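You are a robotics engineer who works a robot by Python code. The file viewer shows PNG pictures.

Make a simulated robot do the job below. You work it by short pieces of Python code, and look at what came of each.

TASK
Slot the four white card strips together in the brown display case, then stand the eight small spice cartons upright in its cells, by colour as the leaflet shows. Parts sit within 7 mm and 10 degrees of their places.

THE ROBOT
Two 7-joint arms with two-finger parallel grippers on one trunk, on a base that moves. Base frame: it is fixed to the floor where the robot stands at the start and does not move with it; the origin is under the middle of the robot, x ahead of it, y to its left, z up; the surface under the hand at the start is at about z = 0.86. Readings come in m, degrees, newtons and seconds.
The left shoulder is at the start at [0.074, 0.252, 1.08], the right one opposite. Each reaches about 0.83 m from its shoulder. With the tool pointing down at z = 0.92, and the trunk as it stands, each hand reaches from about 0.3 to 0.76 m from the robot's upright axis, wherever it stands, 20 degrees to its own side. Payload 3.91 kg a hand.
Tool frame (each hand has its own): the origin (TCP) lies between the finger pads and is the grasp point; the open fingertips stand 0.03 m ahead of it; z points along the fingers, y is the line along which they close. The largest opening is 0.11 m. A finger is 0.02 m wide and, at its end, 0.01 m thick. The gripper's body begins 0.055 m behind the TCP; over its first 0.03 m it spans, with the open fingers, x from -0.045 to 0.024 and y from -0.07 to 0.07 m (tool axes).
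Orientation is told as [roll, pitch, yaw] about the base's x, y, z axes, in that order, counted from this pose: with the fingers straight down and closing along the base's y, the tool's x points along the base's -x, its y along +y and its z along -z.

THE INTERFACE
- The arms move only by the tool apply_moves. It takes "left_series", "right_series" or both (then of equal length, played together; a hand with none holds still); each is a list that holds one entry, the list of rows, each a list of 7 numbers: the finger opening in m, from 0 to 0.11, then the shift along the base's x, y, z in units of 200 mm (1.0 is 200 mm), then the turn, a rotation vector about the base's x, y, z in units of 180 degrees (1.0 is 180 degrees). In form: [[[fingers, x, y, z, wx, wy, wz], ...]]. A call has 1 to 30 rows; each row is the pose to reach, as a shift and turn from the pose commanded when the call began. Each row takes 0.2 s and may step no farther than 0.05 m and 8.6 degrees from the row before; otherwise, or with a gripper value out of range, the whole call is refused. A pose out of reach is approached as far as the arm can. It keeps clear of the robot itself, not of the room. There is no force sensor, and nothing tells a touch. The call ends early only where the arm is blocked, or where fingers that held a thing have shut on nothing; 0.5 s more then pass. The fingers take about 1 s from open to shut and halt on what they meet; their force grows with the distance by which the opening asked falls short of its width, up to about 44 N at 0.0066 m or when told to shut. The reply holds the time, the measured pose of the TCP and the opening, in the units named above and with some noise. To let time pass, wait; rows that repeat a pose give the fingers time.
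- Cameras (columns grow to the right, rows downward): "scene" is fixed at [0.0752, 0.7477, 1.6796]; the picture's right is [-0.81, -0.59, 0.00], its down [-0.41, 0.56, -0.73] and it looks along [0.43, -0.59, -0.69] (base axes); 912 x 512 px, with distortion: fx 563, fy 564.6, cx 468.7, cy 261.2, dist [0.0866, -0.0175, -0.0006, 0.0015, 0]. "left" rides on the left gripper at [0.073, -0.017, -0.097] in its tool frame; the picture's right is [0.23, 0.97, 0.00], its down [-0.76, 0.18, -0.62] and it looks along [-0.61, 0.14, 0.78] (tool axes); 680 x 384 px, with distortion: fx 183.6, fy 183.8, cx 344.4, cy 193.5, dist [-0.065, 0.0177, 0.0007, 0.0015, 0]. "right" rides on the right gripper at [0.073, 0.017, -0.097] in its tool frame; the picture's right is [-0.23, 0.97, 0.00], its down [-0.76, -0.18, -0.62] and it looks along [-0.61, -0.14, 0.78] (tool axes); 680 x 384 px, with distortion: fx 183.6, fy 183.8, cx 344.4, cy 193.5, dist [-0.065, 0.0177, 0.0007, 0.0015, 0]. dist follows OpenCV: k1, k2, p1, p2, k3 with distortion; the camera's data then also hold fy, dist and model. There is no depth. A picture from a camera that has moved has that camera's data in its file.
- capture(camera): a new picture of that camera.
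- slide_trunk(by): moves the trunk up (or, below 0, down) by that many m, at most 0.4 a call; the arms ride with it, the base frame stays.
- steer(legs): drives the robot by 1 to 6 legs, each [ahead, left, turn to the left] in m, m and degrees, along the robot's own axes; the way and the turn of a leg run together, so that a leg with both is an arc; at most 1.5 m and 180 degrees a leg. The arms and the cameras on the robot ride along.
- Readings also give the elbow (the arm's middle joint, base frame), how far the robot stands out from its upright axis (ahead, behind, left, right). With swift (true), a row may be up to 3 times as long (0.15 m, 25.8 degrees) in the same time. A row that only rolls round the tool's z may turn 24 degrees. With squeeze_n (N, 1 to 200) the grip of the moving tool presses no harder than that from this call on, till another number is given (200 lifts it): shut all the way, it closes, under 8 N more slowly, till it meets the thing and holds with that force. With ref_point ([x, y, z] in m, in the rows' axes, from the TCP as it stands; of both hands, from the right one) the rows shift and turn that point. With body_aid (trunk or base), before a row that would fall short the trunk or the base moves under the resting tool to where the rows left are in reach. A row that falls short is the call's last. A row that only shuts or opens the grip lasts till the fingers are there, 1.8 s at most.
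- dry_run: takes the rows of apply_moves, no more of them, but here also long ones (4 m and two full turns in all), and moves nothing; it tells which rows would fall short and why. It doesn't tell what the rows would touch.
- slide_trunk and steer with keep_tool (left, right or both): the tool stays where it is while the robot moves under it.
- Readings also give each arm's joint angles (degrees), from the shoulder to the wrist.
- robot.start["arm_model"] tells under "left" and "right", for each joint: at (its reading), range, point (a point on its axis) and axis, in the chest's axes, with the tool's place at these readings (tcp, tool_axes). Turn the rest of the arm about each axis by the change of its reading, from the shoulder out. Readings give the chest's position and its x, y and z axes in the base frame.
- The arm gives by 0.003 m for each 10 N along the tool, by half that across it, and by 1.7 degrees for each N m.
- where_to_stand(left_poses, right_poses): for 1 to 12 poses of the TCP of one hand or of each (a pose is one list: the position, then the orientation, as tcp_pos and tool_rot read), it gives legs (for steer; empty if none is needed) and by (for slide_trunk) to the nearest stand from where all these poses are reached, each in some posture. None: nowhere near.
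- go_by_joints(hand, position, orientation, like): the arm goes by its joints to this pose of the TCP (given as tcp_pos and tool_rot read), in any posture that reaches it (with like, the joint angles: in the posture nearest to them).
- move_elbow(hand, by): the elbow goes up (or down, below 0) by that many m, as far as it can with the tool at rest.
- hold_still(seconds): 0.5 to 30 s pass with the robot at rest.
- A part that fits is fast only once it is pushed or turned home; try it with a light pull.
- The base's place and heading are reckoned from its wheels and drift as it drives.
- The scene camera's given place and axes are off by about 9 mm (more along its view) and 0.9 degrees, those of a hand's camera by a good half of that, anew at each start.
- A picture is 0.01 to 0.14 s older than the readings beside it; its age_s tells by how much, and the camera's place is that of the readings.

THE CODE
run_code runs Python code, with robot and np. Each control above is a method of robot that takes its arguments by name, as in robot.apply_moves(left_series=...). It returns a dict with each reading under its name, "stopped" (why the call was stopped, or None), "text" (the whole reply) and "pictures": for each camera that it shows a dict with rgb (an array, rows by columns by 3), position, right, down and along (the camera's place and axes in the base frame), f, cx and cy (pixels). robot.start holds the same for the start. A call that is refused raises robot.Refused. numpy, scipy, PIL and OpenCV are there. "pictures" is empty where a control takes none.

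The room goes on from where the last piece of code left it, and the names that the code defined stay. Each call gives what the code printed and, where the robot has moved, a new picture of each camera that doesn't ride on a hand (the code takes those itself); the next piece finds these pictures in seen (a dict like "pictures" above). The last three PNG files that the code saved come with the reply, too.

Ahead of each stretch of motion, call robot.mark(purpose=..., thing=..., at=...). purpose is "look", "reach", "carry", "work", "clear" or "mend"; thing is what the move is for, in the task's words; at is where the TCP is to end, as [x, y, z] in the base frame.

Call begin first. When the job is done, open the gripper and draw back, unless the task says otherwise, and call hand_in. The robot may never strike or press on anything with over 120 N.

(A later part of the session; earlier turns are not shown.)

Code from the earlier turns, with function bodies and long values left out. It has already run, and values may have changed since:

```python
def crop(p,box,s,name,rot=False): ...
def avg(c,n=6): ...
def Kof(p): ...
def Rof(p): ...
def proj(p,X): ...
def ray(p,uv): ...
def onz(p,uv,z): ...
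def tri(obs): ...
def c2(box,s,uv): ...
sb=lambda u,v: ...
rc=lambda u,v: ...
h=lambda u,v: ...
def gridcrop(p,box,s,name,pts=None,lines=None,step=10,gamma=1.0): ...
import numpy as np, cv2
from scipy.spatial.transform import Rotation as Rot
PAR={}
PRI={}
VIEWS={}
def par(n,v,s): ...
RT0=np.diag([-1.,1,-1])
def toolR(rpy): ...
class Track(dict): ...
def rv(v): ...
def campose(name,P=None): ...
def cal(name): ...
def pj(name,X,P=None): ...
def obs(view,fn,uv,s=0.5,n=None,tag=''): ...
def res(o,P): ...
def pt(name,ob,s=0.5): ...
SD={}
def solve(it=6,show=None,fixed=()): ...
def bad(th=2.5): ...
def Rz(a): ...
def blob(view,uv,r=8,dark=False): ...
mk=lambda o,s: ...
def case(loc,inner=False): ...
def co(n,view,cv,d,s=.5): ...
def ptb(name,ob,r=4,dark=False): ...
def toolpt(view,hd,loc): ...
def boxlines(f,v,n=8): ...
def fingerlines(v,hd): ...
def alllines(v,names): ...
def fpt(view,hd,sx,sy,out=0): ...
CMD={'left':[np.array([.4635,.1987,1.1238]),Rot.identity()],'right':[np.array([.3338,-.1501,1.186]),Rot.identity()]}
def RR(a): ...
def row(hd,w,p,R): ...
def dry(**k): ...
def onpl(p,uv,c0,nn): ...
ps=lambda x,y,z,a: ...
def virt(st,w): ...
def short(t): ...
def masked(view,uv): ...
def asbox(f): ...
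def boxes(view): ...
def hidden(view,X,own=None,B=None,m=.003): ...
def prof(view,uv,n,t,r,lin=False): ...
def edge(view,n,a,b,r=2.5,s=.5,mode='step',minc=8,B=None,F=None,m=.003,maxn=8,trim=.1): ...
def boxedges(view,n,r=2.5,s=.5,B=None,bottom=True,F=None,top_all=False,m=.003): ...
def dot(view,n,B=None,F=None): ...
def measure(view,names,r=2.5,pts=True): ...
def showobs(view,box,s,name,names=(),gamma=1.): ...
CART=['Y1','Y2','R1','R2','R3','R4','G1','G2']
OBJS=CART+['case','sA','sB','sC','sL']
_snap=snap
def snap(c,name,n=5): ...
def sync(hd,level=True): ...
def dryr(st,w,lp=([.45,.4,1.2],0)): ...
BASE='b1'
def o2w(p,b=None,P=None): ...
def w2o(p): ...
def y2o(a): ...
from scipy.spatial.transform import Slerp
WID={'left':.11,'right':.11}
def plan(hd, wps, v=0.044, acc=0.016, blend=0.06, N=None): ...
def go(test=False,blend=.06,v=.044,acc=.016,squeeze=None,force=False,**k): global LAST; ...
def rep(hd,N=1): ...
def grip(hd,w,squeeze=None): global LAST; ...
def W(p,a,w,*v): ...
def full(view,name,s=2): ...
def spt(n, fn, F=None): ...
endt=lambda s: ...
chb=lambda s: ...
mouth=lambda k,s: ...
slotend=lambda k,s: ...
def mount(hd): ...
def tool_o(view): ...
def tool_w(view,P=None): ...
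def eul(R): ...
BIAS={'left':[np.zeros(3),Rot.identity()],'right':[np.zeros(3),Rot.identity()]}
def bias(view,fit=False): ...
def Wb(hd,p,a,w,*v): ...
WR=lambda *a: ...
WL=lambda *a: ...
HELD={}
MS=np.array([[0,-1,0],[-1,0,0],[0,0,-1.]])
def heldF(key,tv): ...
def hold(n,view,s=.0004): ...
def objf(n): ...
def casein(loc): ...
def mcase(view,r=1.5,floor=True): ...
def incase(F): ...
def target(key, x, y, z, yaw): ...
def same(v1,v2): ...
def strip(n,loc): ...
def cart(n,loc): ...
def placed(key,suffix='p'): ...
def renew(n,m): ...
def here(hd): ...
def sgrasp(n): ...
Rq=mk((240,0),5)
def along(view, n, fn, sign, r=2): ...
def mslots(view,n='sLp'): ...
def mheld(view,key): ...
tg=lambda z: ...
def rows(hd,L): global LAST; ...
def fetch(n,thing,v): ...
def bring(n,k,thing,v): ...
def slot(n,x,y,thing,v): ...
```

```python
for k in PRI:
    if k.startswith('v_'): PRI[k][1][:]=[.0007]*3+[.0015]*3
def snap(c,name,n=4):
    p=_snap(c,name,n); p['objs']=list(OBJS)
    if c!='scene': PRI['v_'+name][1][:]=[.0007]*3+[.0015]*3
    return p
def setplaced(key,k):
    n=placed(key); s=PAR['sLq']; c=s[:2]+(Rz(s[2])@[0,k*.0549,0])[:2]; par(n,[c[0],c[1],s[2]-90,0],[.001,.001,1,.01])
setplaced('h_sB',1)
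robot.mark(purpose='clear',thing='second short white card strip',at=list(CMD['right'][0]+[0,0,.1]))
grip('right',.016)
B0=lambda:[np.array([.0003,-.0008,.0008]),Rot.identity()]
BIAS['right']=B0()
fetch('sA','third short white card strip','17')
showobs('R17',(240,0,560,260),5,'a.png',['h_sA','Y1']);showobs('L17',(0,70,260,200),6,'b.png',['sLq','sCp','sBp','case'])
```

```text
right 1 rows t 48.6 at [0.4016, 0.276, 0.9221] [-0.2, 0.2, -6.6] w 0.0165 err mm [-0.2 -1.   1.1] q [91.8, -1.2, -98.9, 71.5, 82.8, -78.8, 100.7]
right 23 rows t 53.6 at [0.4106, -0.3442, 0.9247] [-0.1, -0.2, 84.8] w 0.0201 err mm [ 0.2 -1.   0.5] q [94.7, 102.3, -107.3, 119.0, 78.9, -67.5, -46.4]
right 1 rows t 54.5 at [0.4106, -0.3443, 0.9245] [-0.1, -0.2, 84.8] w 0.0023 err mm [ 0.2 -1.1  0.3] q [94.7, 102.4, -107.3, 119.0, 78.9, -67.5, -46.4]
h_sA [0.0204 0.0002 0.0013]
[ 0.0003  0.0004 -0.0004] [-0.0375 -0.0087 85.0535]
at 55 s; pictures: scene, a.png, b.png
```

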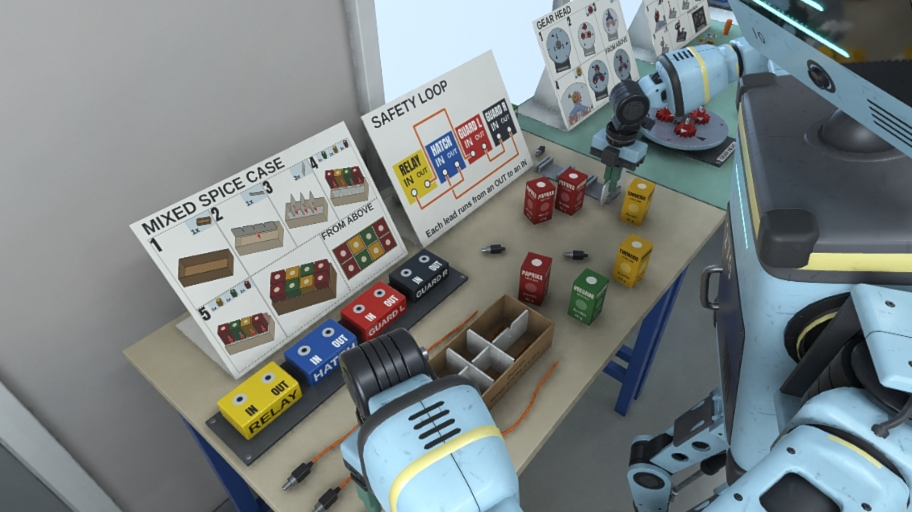

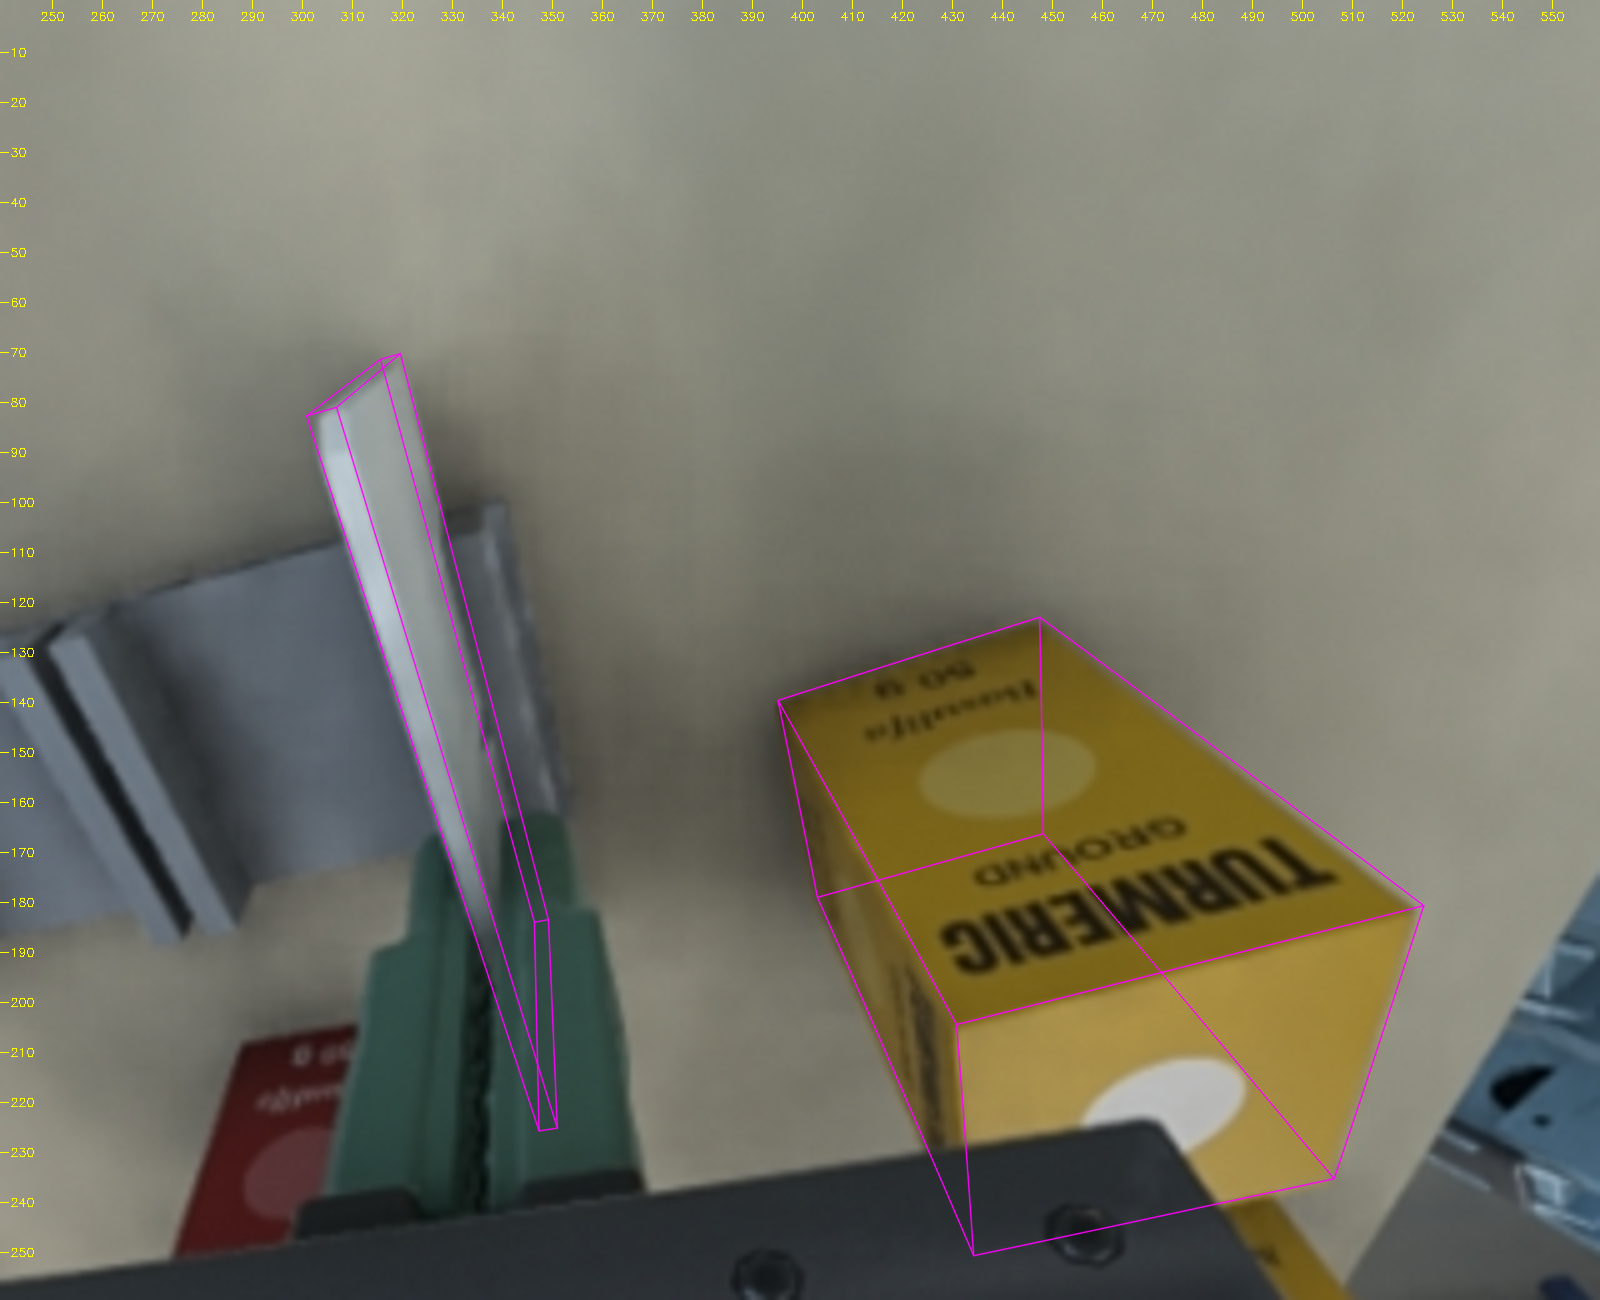

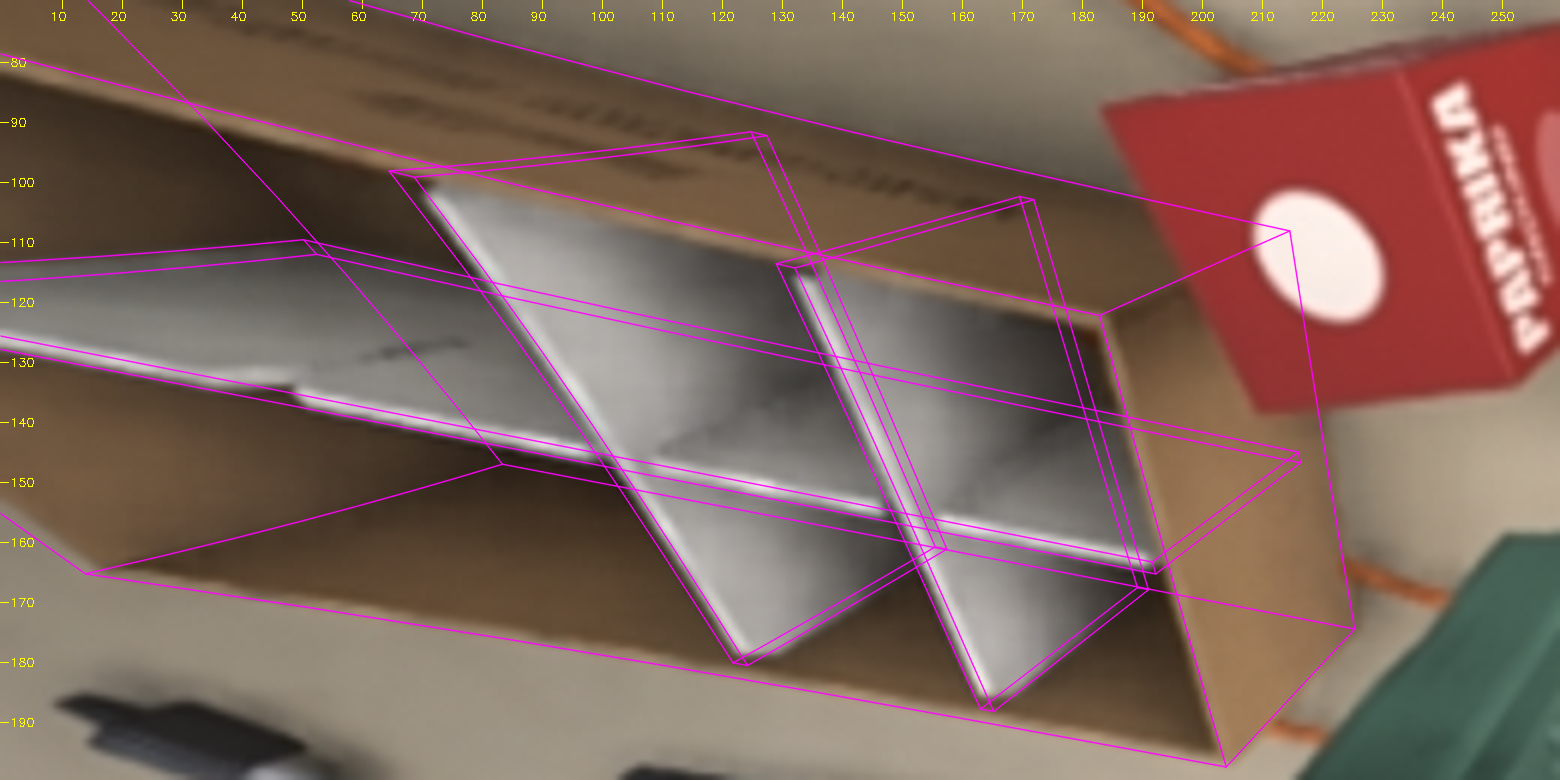

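```python
obs('R17',spt('h_sA',endt(-1),HELD['h_sA']),Rq(336,453),.4,tag='m'); measure('R17',['Y1'],2.5,pts=False)
solve(2,['h_sA'])
bring('sA',-1,'third short white card strip','18')
```

```text
R17 {'Y1': 36}
cost/n 0.28 3172
h_sA [ 0.0194  0.      0.0018 -0.     -0.0001  0.0004] +- [0.0004 0.0002 0.0018 0.003  0.004  0.0027]
right 20 rows t 58.9 at [0.389, 0.1676, 0.9937] [0.0, -0.3, -6.6] w 0.0023 err mm [-1.3 -0.7  1.5] q [98.8, 19.2, -95.7, 102.5, 85.1, -84.1, 110.1]
R18 case [11, 10, 7, 5, 3, 8, 9, 6, 11, 8, 4]
L18 case [6, 3, 6, 8, 4, 0, 0, 0, 0, 7, 8, 0]
R18 {'sBp': 8, 'sCp': 8, 'sLq': 7, 'R3': 140, 'R4': 0, 'pts': 0}
L18 {'sBp': 7, 'sCp': 7, 'sLq': 6, 'R4': 129}
[0.21, 0.26, 0, 0.02, -0.01, 0.06, 0.17, 0.21]
R18 h_sA 14
L18 h_sA 11
cost/n 0.28 3444
h_sA [ 0.0192  0.      0.0019 -0.0007  0.0002 -0.0001] +- [0.0004 0.0001 0.0017 0.0025 0.0036 0.0025]
sLq [ 0.3763  0.2253 -5.9801  0.0013] +- [0.0006 0.0004 0.1612 0.0089]
case [ 0.3758  0.2263 -5.9925] +- [0.0004 0.0003 0.0665]
v_R18 [-0.0001  0.0005  0.0002 -0.0001  0.0002 -0.0013] +- [0.0004 0.0004 0.0003 0.0012 0.001  0.0008]
v_L18 [ 0.0001  0.     -0.0008 -0.     -0.0005 -0.0012] +- [0.0004 0.0004 0.0005 0.0013 0.0011 0.001 ]
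bottom centre in case mm [ 0.6 -0.9  0. ] angles [-0.    0.04  0.01]
bottom centre in case mm [ -0.  -55.6  69.4] angles [  0.17   0.12 -90.15]
bias right [-0.6 -1.3  1.1] [ 0.06 -0.19 -0.18]
at 59 s; pictures: scene, a.png, b.png
```

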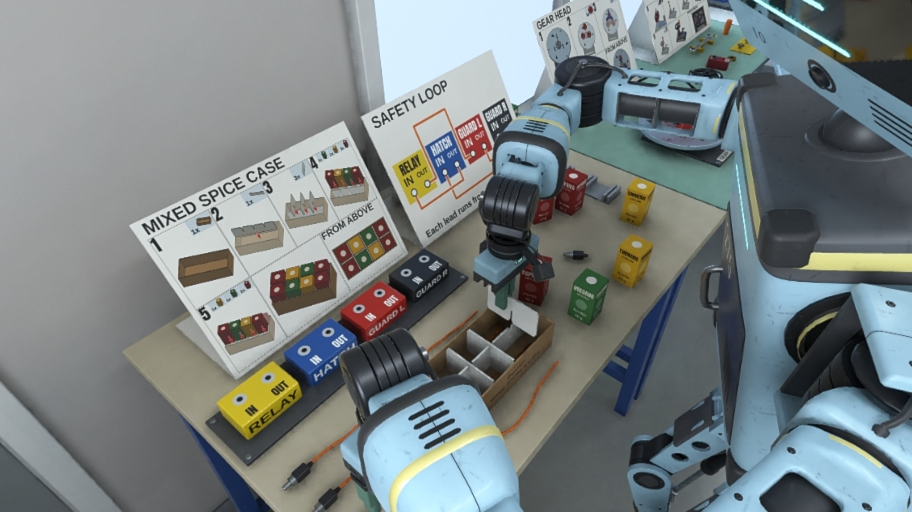

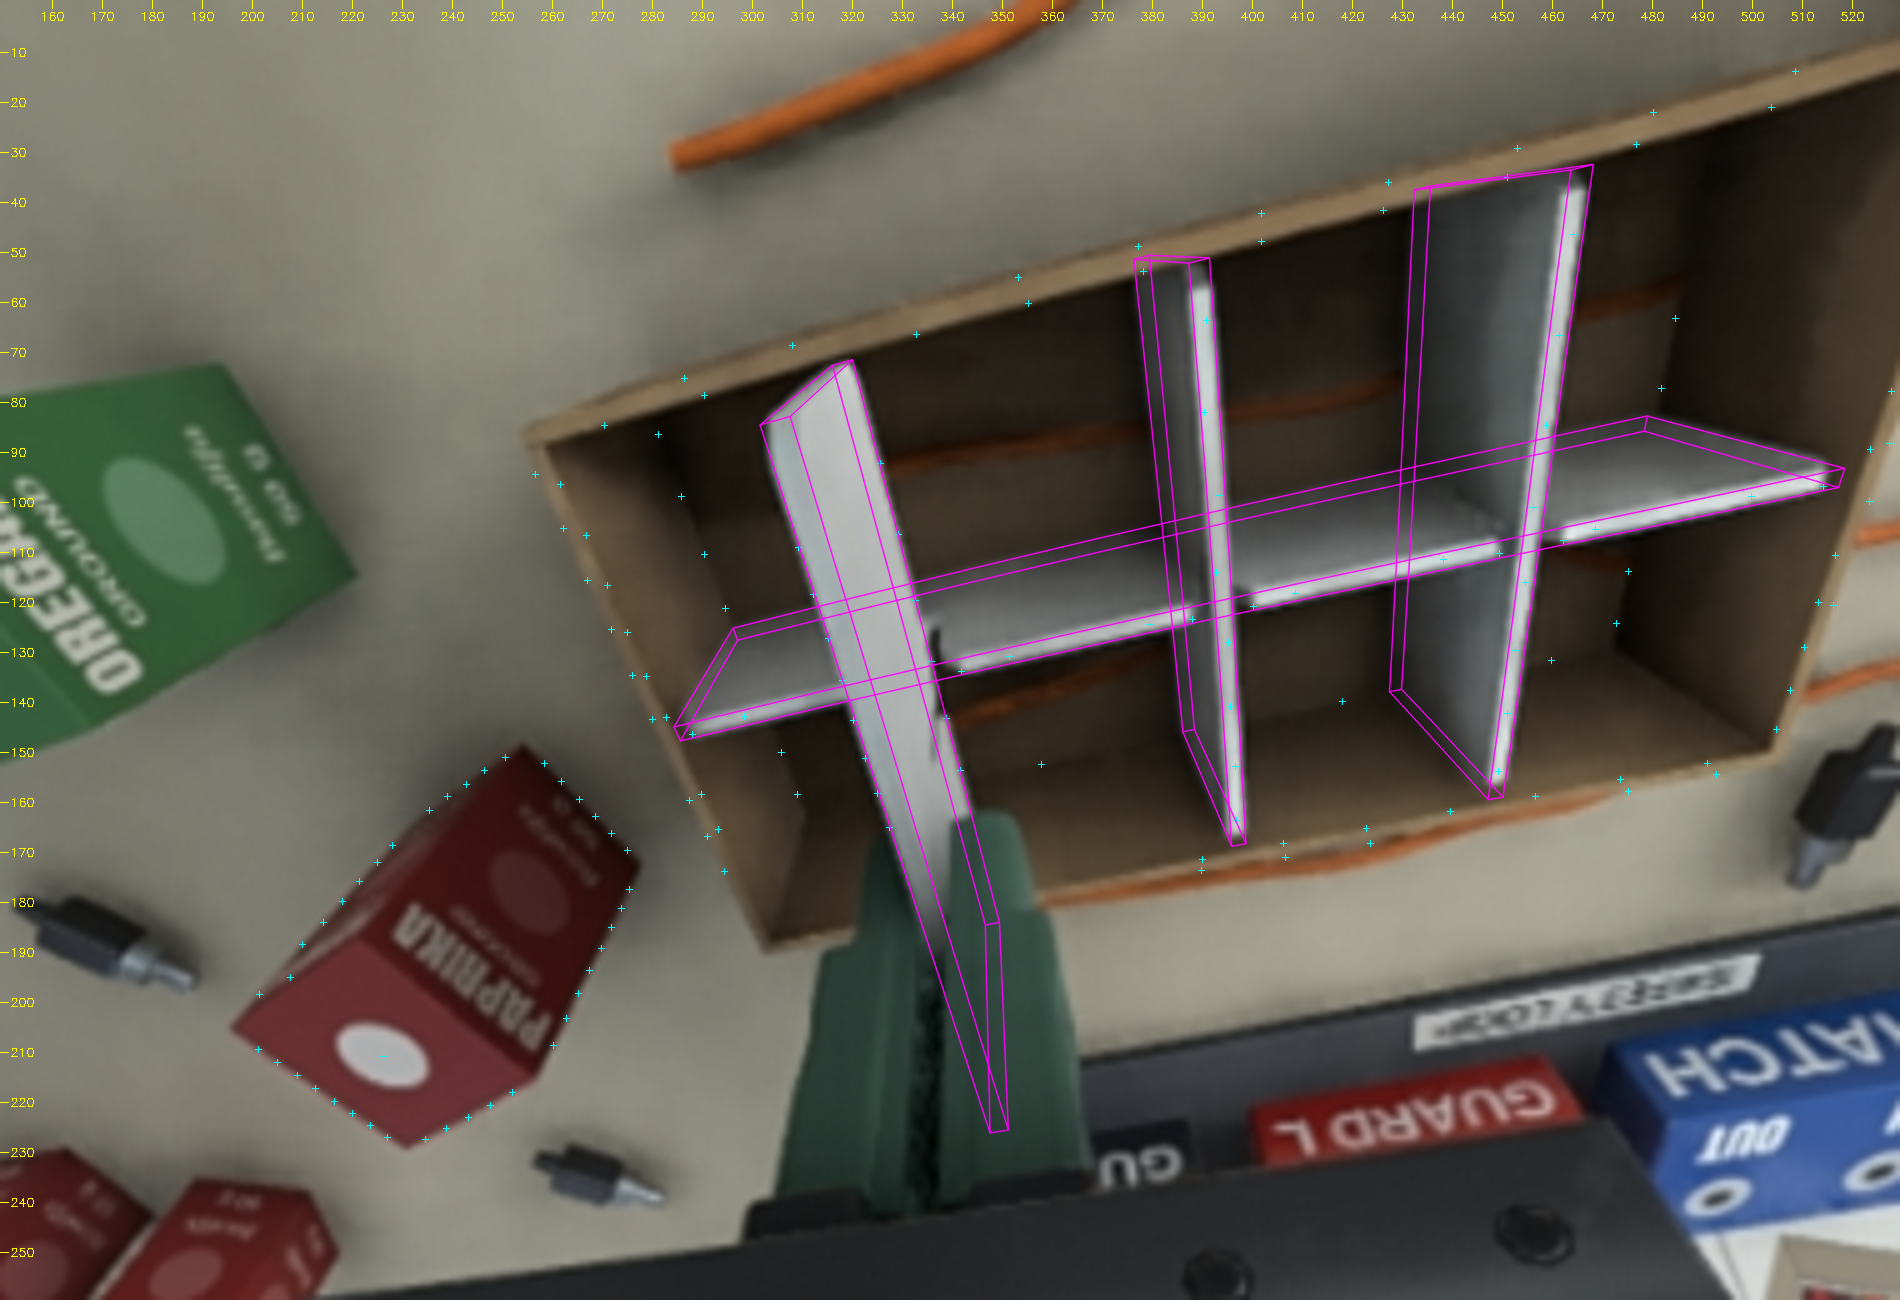

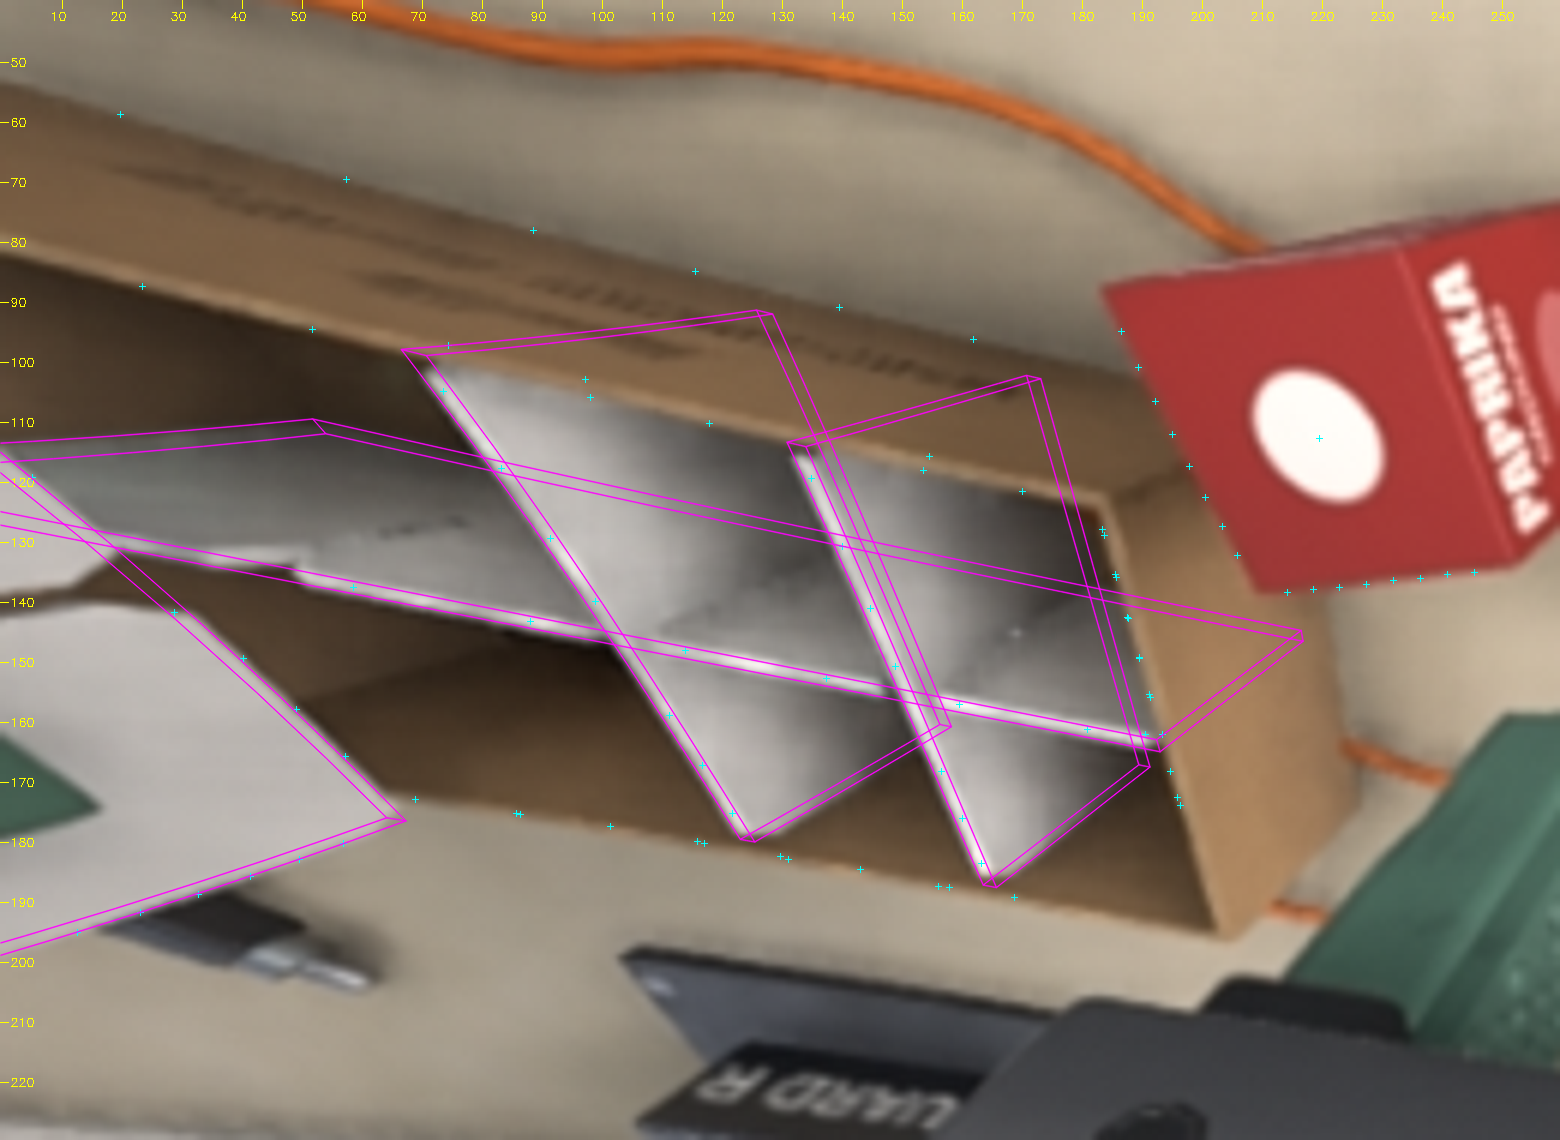

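```python
slot('sA',.0005,-.0559,'third short white card strip','19')
for n in CART: print(n,PAR[n])
print(PAR['tz'],PAR['cdim'],PAR['fing'],PAR['floor'],SD['tz'],SD['fing'])
```

```text
right 9 rows t 60.9 at [0.3912, 0.168, 0.9237] [-0.2, 0.0, -6.4] w 0.0023 err mm [ 0.3 -0.1  4. ] q [92.8, 17.8, -100.5, 98.3, 79.0, -78.5, 108.7]
[0.0001 0.0003 0.0019]
bottom centre in case mm [  0.6 -55.7  -1.1] angles [ -0.02  -0.13 -90.09]
Y1 [ 0.3351 -0.318   1.9929]
Y2 [ 0.2666 -0.1277 -7.4567]
R1 [ 0.4762 -0.2678 -5.0644]
R2 [  0.5194  -0.1963 -28.1848]
R3 [ 0.4006  0.0298 12.4281]
R4 [ 0.3072  0.4036 12.5964]
G1 [ 0.2948  0.0134 -4.1596]
G2 [ 0.7733 -0.4534 -3.0641]
[0.8602] [0.0474 0.0893] [0.01   0.0295 0.001 ] [0.0038] [0.0017] [0.0004 0.0016 0.0004]
at 61 s; pictures: scene, a.png, b.png
```

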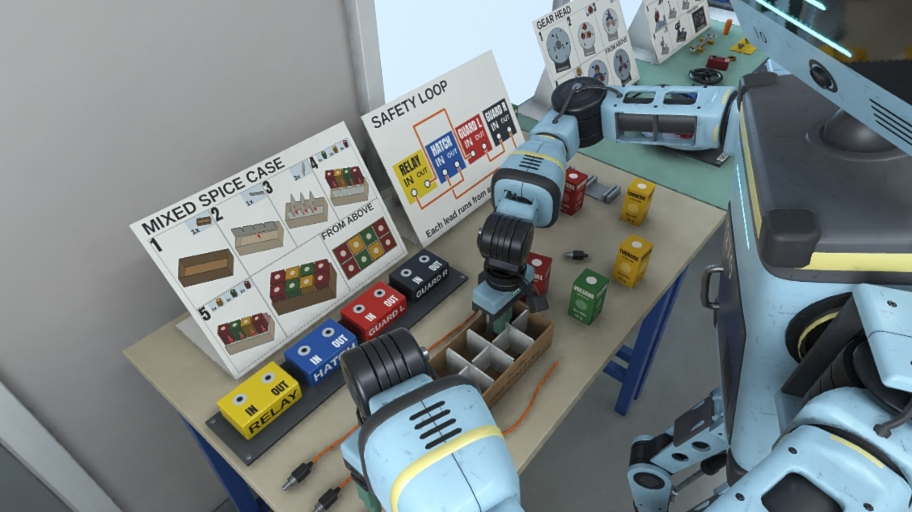

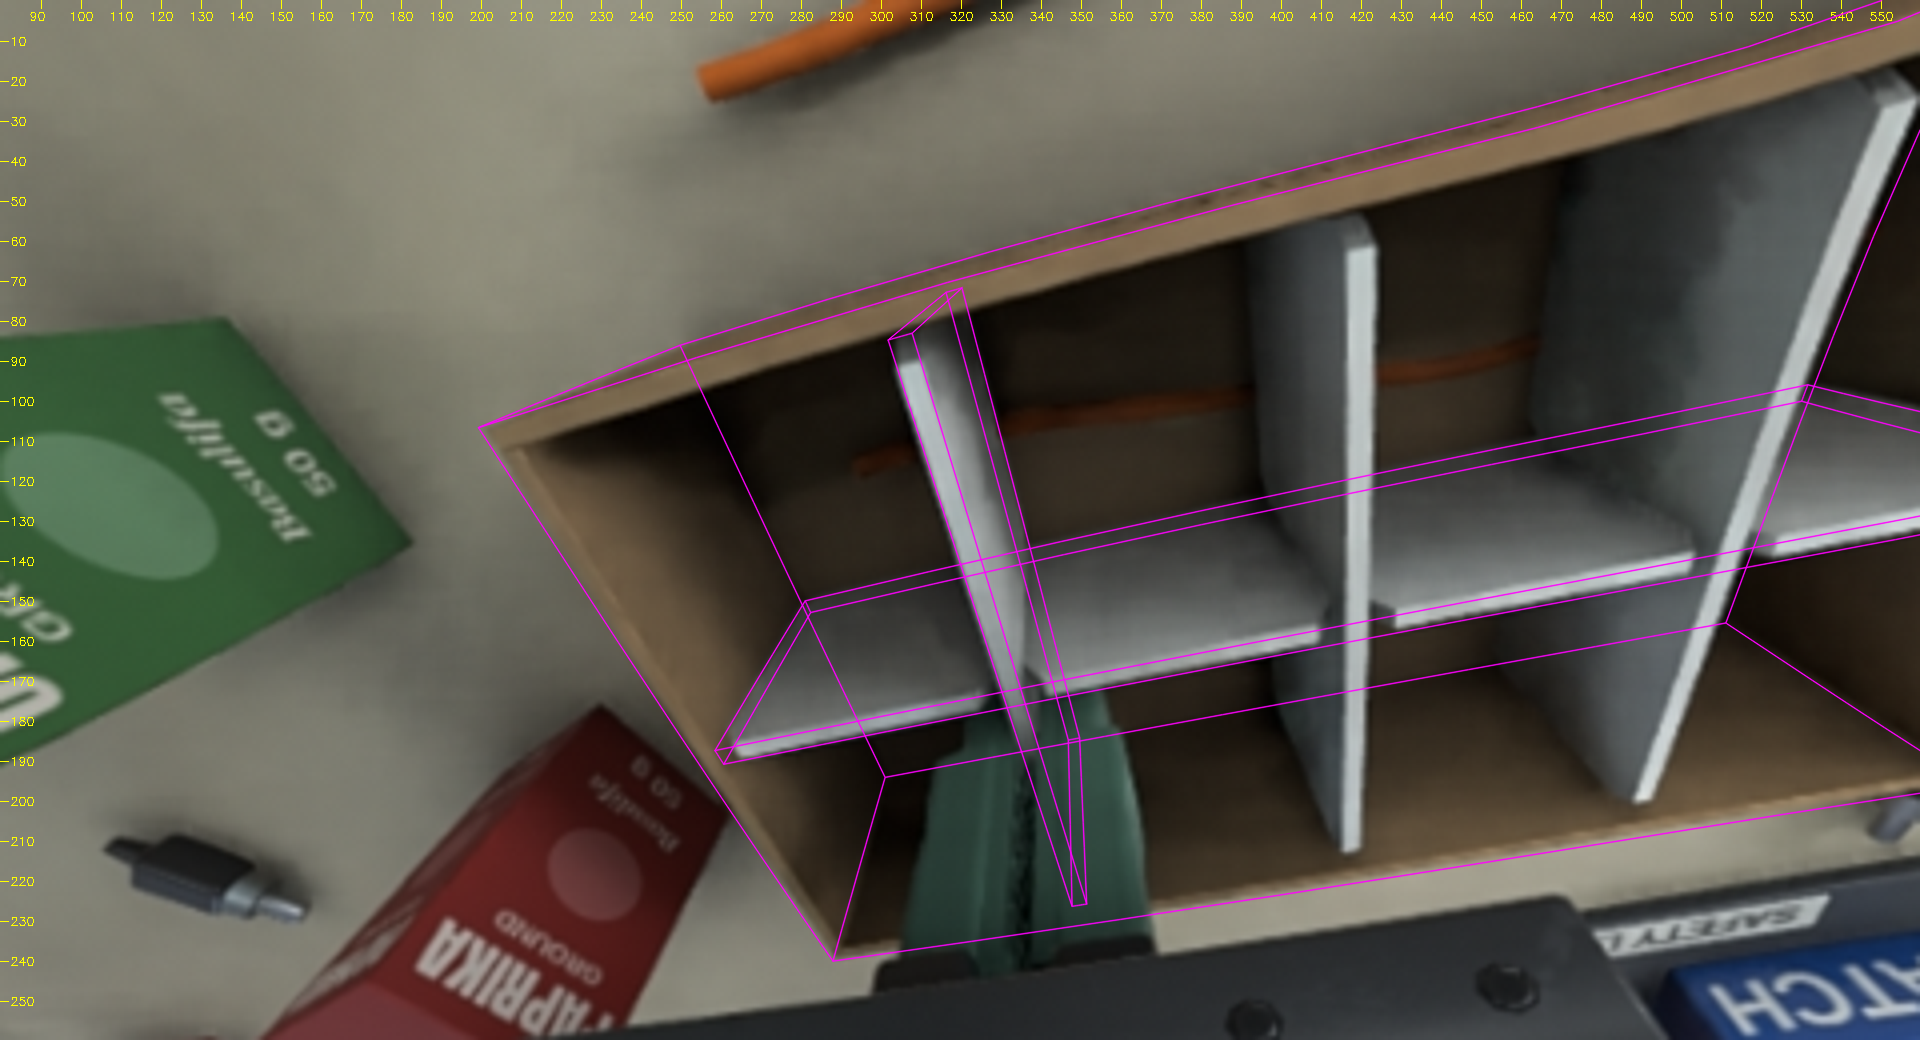

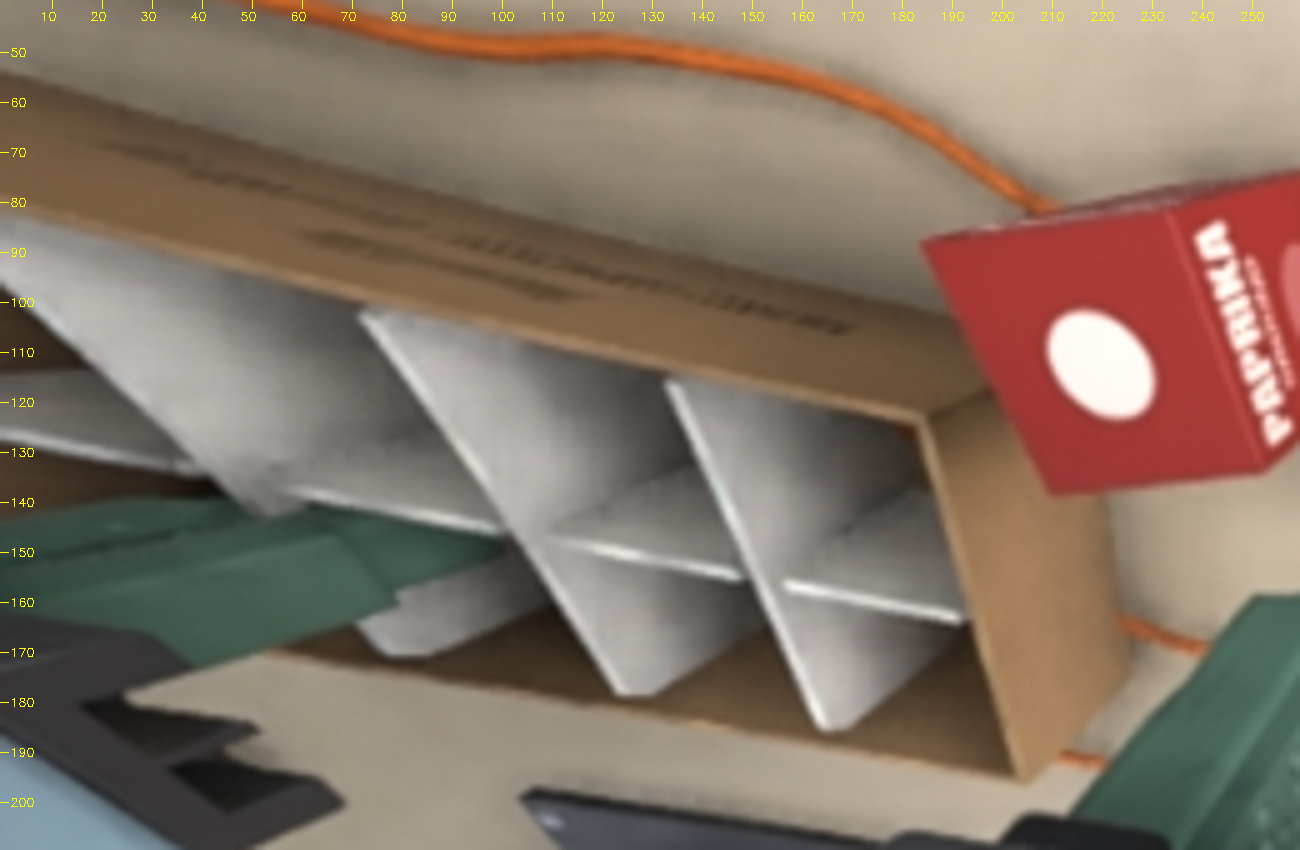

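```python
setplaced('h_sA',-1)
def cgrasp(n,dyaw,depth=.02,tilt=0):
    c=PAR[n]; R=RR([0,tilt,c[2]+dyaw]); z=R.apply([0,0,-1.]); top=PAR['tz'][0]+PAR['cdim'][1]
    return np.array([c[0],c[1],top-depth/2])-(.0295-depth/2)*z,R
def cell(r,c): return (.0275*r+.0003,(2.5-c)*.055-(.0004 if c in(1,4) else .0008))
def cw(r,c,z): cs=PAR['case']; return Rz(cs[2])@[*cell(r,c),z]+[cs[0],cs[1],0]
up=lambda p,z:[p[0],p[1],z]
p=here('right')
for tilt in (15,20,25,30):
    g,R=cgrasp('Y2',0,.018,tilt); R2_=RR([0,tilt,84])
    print(tilt,dry(right=[(up(p,1.03),-6),(up(g,1.03),R),(g,R),(up(g,1.075),R),([.36,0.02,1.075],RR([0,tilt,40])),(cw(1,2,1.07),R2_),(cw(1,2,.96),R2_)]))
for n,dy,r,c,a in [('G1',90,1,3,84),('R2',90,1,4,84),('R3',0,-1,1,-6),('Y1',0,-1,3,-6),('R1',0,-1,4,-6)]:
    g,R=cgrasp(n,dy); print(n,dry(right=[(up(p,1.03),-6),([.42,g[1]/2,1.03],R),(up(g,1.03),R),(g,R),(up(g,1.075),R),([.42,g[1]/2,1.075],R),(cw(r,c,1.075),a),(cw(r,c,.96),a)]))
g,R=cgrasp('R4',0); w=[(up(g,1.01),R),(g,R),(up(g,1.05),R),(cw(1,1,1.05),-6),(cw(1,1,.96),-6)]
print(dry(left=[(CMD['left'][0],-5)]+w,right=[([.4,-.1,1.05],0)]*6))
```

```text
15 right hand would fall short: row 2, 3, 4, 5 (row 2: joint 4 at its end (1 is at the shoulder); short by 0.065 m and 3.0 degrees; another posture of the arm reaches the last pose; with body_aid the robot looks for a place from which the rows are in reach)
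20 right hand would fall short: row 2, 3, 4 (row 2: joint 4 at its end (1 is at the shoulder); short by 0.035 m and 2.0 degrees; another posture of the arm reaches the last pose; with body_aid the robot looks for a place from which the rows are in reach)
25 every row is in reach
30 every row is in reach
G1 every row is in reach
R2 every row is in reach
R3 every row is in reach
Y1 every row is in reach
R1 every row is in reach
every row is in reach
at 61 s; pictures: scene
```

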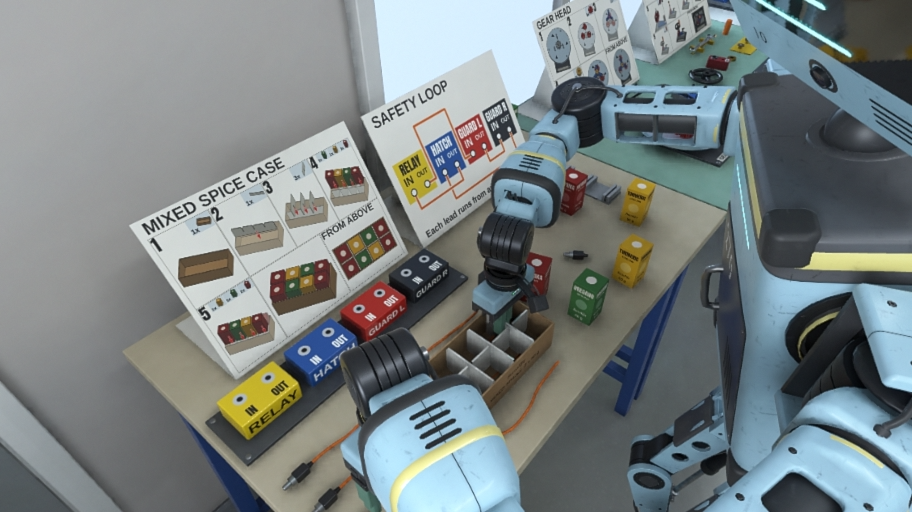

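```python
lib8=r'''
NAME={'R':'red paprika carton','Y':'yellow turmeric carton','G':'green oregano carton'}
def curR(hd): return RR(np.degrees(PAR[BASE][2]))*BIAS[hd][1]*CMD[hd][1]
def holdc(n,view):
    key='h_'+n; c,R=tool_w(view); top=objf(n)((0,0,1)); g=R.T@(top(PAR)[0]-c)
    yaw=np.degrees(np.arctan2(-R[1,1],-R[0,1])); r=Rot.from_matrix(R.T@Rz(yaw)@MS.T).as_rotvec()
    par(key,[g[0],0,g[2],0,r[1],0],[.01,.0003,.01,.004,.005,.005]); F=heldF(key,view); f0=F((0,0,1))
    obs(None,lambda P:(R.T@(f0(P)[0]-top(P)[0]))[[0,2]],[0,0],.0005,tag='hold'+n); HELD[key]=F
    OBJS[OBJS.index(n)]=key; VIEWS[view]['objs']=list(OBJS); print(key,g,np.degrees(r))
def pick(hd,n,dyaw,v,depth=.02,tilt=0,via=None,zc=1.025,lift=True,test=False):
    g,R=cgrasp(n,dyaw,depth,tilt); p=here(hd); R0_=curR(hd); w0=WID[hd]; Wh=lambda *a:Wb(hd,*a)
    w=[];b=[]
    if lift: w+=[Wh(p+[0,0,.03],R0_,w0,.022),Wh(up(p,zc),R0_,max(w0,.04))]; b+=[.005,.03]
    if via is not None: w+=[Wh(via,Slerp([0,1],Rot.concatenate([R0_,R]))(.5),.07)]; b+=[.1]
    w+=[Wh(up(g,zc),R,.07),Wh(g,R,.066,.026)]; b+=[.03]
    if test: return go(**{hd:w},blend=b,test=True)
    robot.mark(purpose='reach',thing=NAME[n[0]],at=list(w2o(g)))
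    go(**{hd:w},blend=b)
    grip(hd,0.0,15)
    snap(hd,v); holdc(n,v); print('off',tool_w(v)[0]-g)
def carry(hd,n,r,c,yaw,v,via=None,zc=1.085,test=False,ref=()):
    key='h_'+n; g=here(hd); R0_=curR(hd); Wh=lambda *a:Wb(hd,*a)
    nb=any(len(m)==3 and m[0] in 'RYG' for m in OBJS)
    ph,Rh=target(key,*cell(r,c),.10 if nb else .07,yaw)
    w=[Wh(g+[0,0,.02],R0_,0,.025),Wh(up(g,zc),R0_,0)];b=[.005,.03]
    if via is not None: w+=[Wh(via,Slerp([0,1],Rot.concatenate([R0_,Rh]))(.5),0)]; b+=[.1]
    w+=[Wh(ph+[0,0,.022],Rh,0),Wh(ph,Rh,0,.022)]; b+=[.02]
    if test: return go(**{hd:w},blend=b,test=True)
    robot.mark(purpose='carry',thing=NAME[n[0]],at=list(w2o(target(key,*cell(r,c),0,yaw)[0])))
    go(**{hd:w},blend=b)
    look(hd,n,v,ref); print('cell',np.round(np.array(cell(r,c))*1e3,1))
def look(hd,n,v,ref=()):
    key='h_'+n; vs=[hd[0].upper()+v,('L' if hd=='right' else 'R')+v][:2 if (hd=='right' and USEL) else 1]
    snap(hd,vs[0]); HELD[key]=heldF(key,vs[0])
    if len(vs)>1: snap('left',vs[1])
    S=[m for m in OBJS if len(m)==3]
    for q in vs: mcase(q,2);measure(q,S+list(ref),2.5,pts=q==vs[0]);mheld(q,key);dot(q,key)
    solve(2,[key,'case','v_'+vs[0]]); incase(HELD[key]); bias(vs[0],True)
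    showobs(vs[0],(130,0,560,280),4,'a.png',[key,'case']+S)
    if len(vs)>1: showobs(vs[1],(0,20,280,260),5,'b.png',[key,'case']+S)
def lower(hd,n,r,c,yaw,v,zend=-.001):
    key='h_'+n; tg=lambda z:target(key,*cell(r,c),z,yaw); Wh=lambda *a:Wb(hd,*a); z0=incase(HELD[key])[0][2]
    go(**{hd:[Wh(*tg(z0-.007),0,.012),Wh(*tg(.061),0,.016),Wh(*tg(.05),0,.01),Wh(*tg(zend),0,.016)]},acc=.008,blend=.002)
    snap(hd,v);HELD[key]=heldF(key,v); print('lag',tool_o(v)[0]-CMD[hd][0]-BIAS[hd][0]); o,e=incase(HELD[key])
    showobs(v,(100,0,590,280),3,'c.png',[key,'case']); return o
def release(hd,n,w=.06):
    placed('h_'+n); robot.mark(purpose='clear',thing=NAME[n[0]],at=list(CMD[hd][0]+[0,0,.06])); grip(hd,w)
USEL=True
'''
exec(lib8)
robot.mark(purpose='clear',thing='third short white card strip',at=list(CMD['right'][0]+[0,0,.1]))
grip('right',.016)
BIAS['right']=B0()
pick('right','Y1',90,'R20',via=[.42,-.08,1.03])
bs=[tool_o(v) for v in VIEWS if VIEWS[v]['cam']=='left' and v not in('L0','L1','L2')]
BIAS['left']=[np.mean([b[0] for b in bs],0)-CMD['left'][0],Rot.from_matrix([b[1]@RT0 for b in bs]).mean()*CMD['left'][1].inv()];print(BIAS['left'][0],BIAS['left'][1].as_rotvec(degrees=True))
pick('left','R4',0,'L20',lift=False,zc=1.015)
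showobs('R20',(200,0,500,270),4,'a.png',['h_Y1']);showobs('L20',(50,0,500,270),4,'b.png',['h_R4','case','sAp'])
```

```text
right 1 rows t 61.6 at [0.3922, 0.1675, 0.9199] [-0.1, 0.4, -6.4] w 0.0162 err mm [ 1.3 -0.6  0.2] q [92.5, 18.2, -100.5, 98.3, 78.9, -78.0, 108.4]
right 20 rows t 66.0 at [0.3344, -0.3205, 0.9588] [0.0, 0.3, 91.8] w 0.0655 err mm [ 1.4 -1.7  0.5] q [98.2, 114.2, -107.5, 137.0, 75.0, -74.6, -47.3]
right 1 rows t 70.2 at [0.3342, -0.3205, 0.959] [0.0, 0.3, 91.9] w 0.0001 err mm [ 1.2 -1.7  0.7] q [98.2, 114.3, -107.5, 137.0, 75.0, -74.6, -47.3]
h_Y1 [0.0002 0.0002 0.0086] [ 0.0494 -0.3519  0.0002]
off [ 0.0002  0.0003 -0.0009]
[ 0.0005 -0.0006 -0.0002] [-0.129   0.0292  0.0911]
left 7 rows t 72.2 at [0.3098, 0.4022, 0.959] [0.0, -0.1, 12.2] w 0.065 err mm [ 1.  -0.5 -0.2] q [96.7, 47.7, -99.9, 113.1, -98.9, 78.7, -120.9]
left 1 rows t 74.1 at [0.3098, 0.4022, 0.9591] [0.0, -0.1, 12.2] w 0.0469 err mm [ 1.  -0.5 -0.1] q [96.7, 47.7, -99.9, 113.1, -99.0, 78.7, -120.9]
h_R4 [-0.0004 -0.0001  0.0095] [-0.0151  0.0772  0.    ]
off [-0.0004  0.     -0.    ]
at 74 s; pictures: scene, a.png, b.png
```

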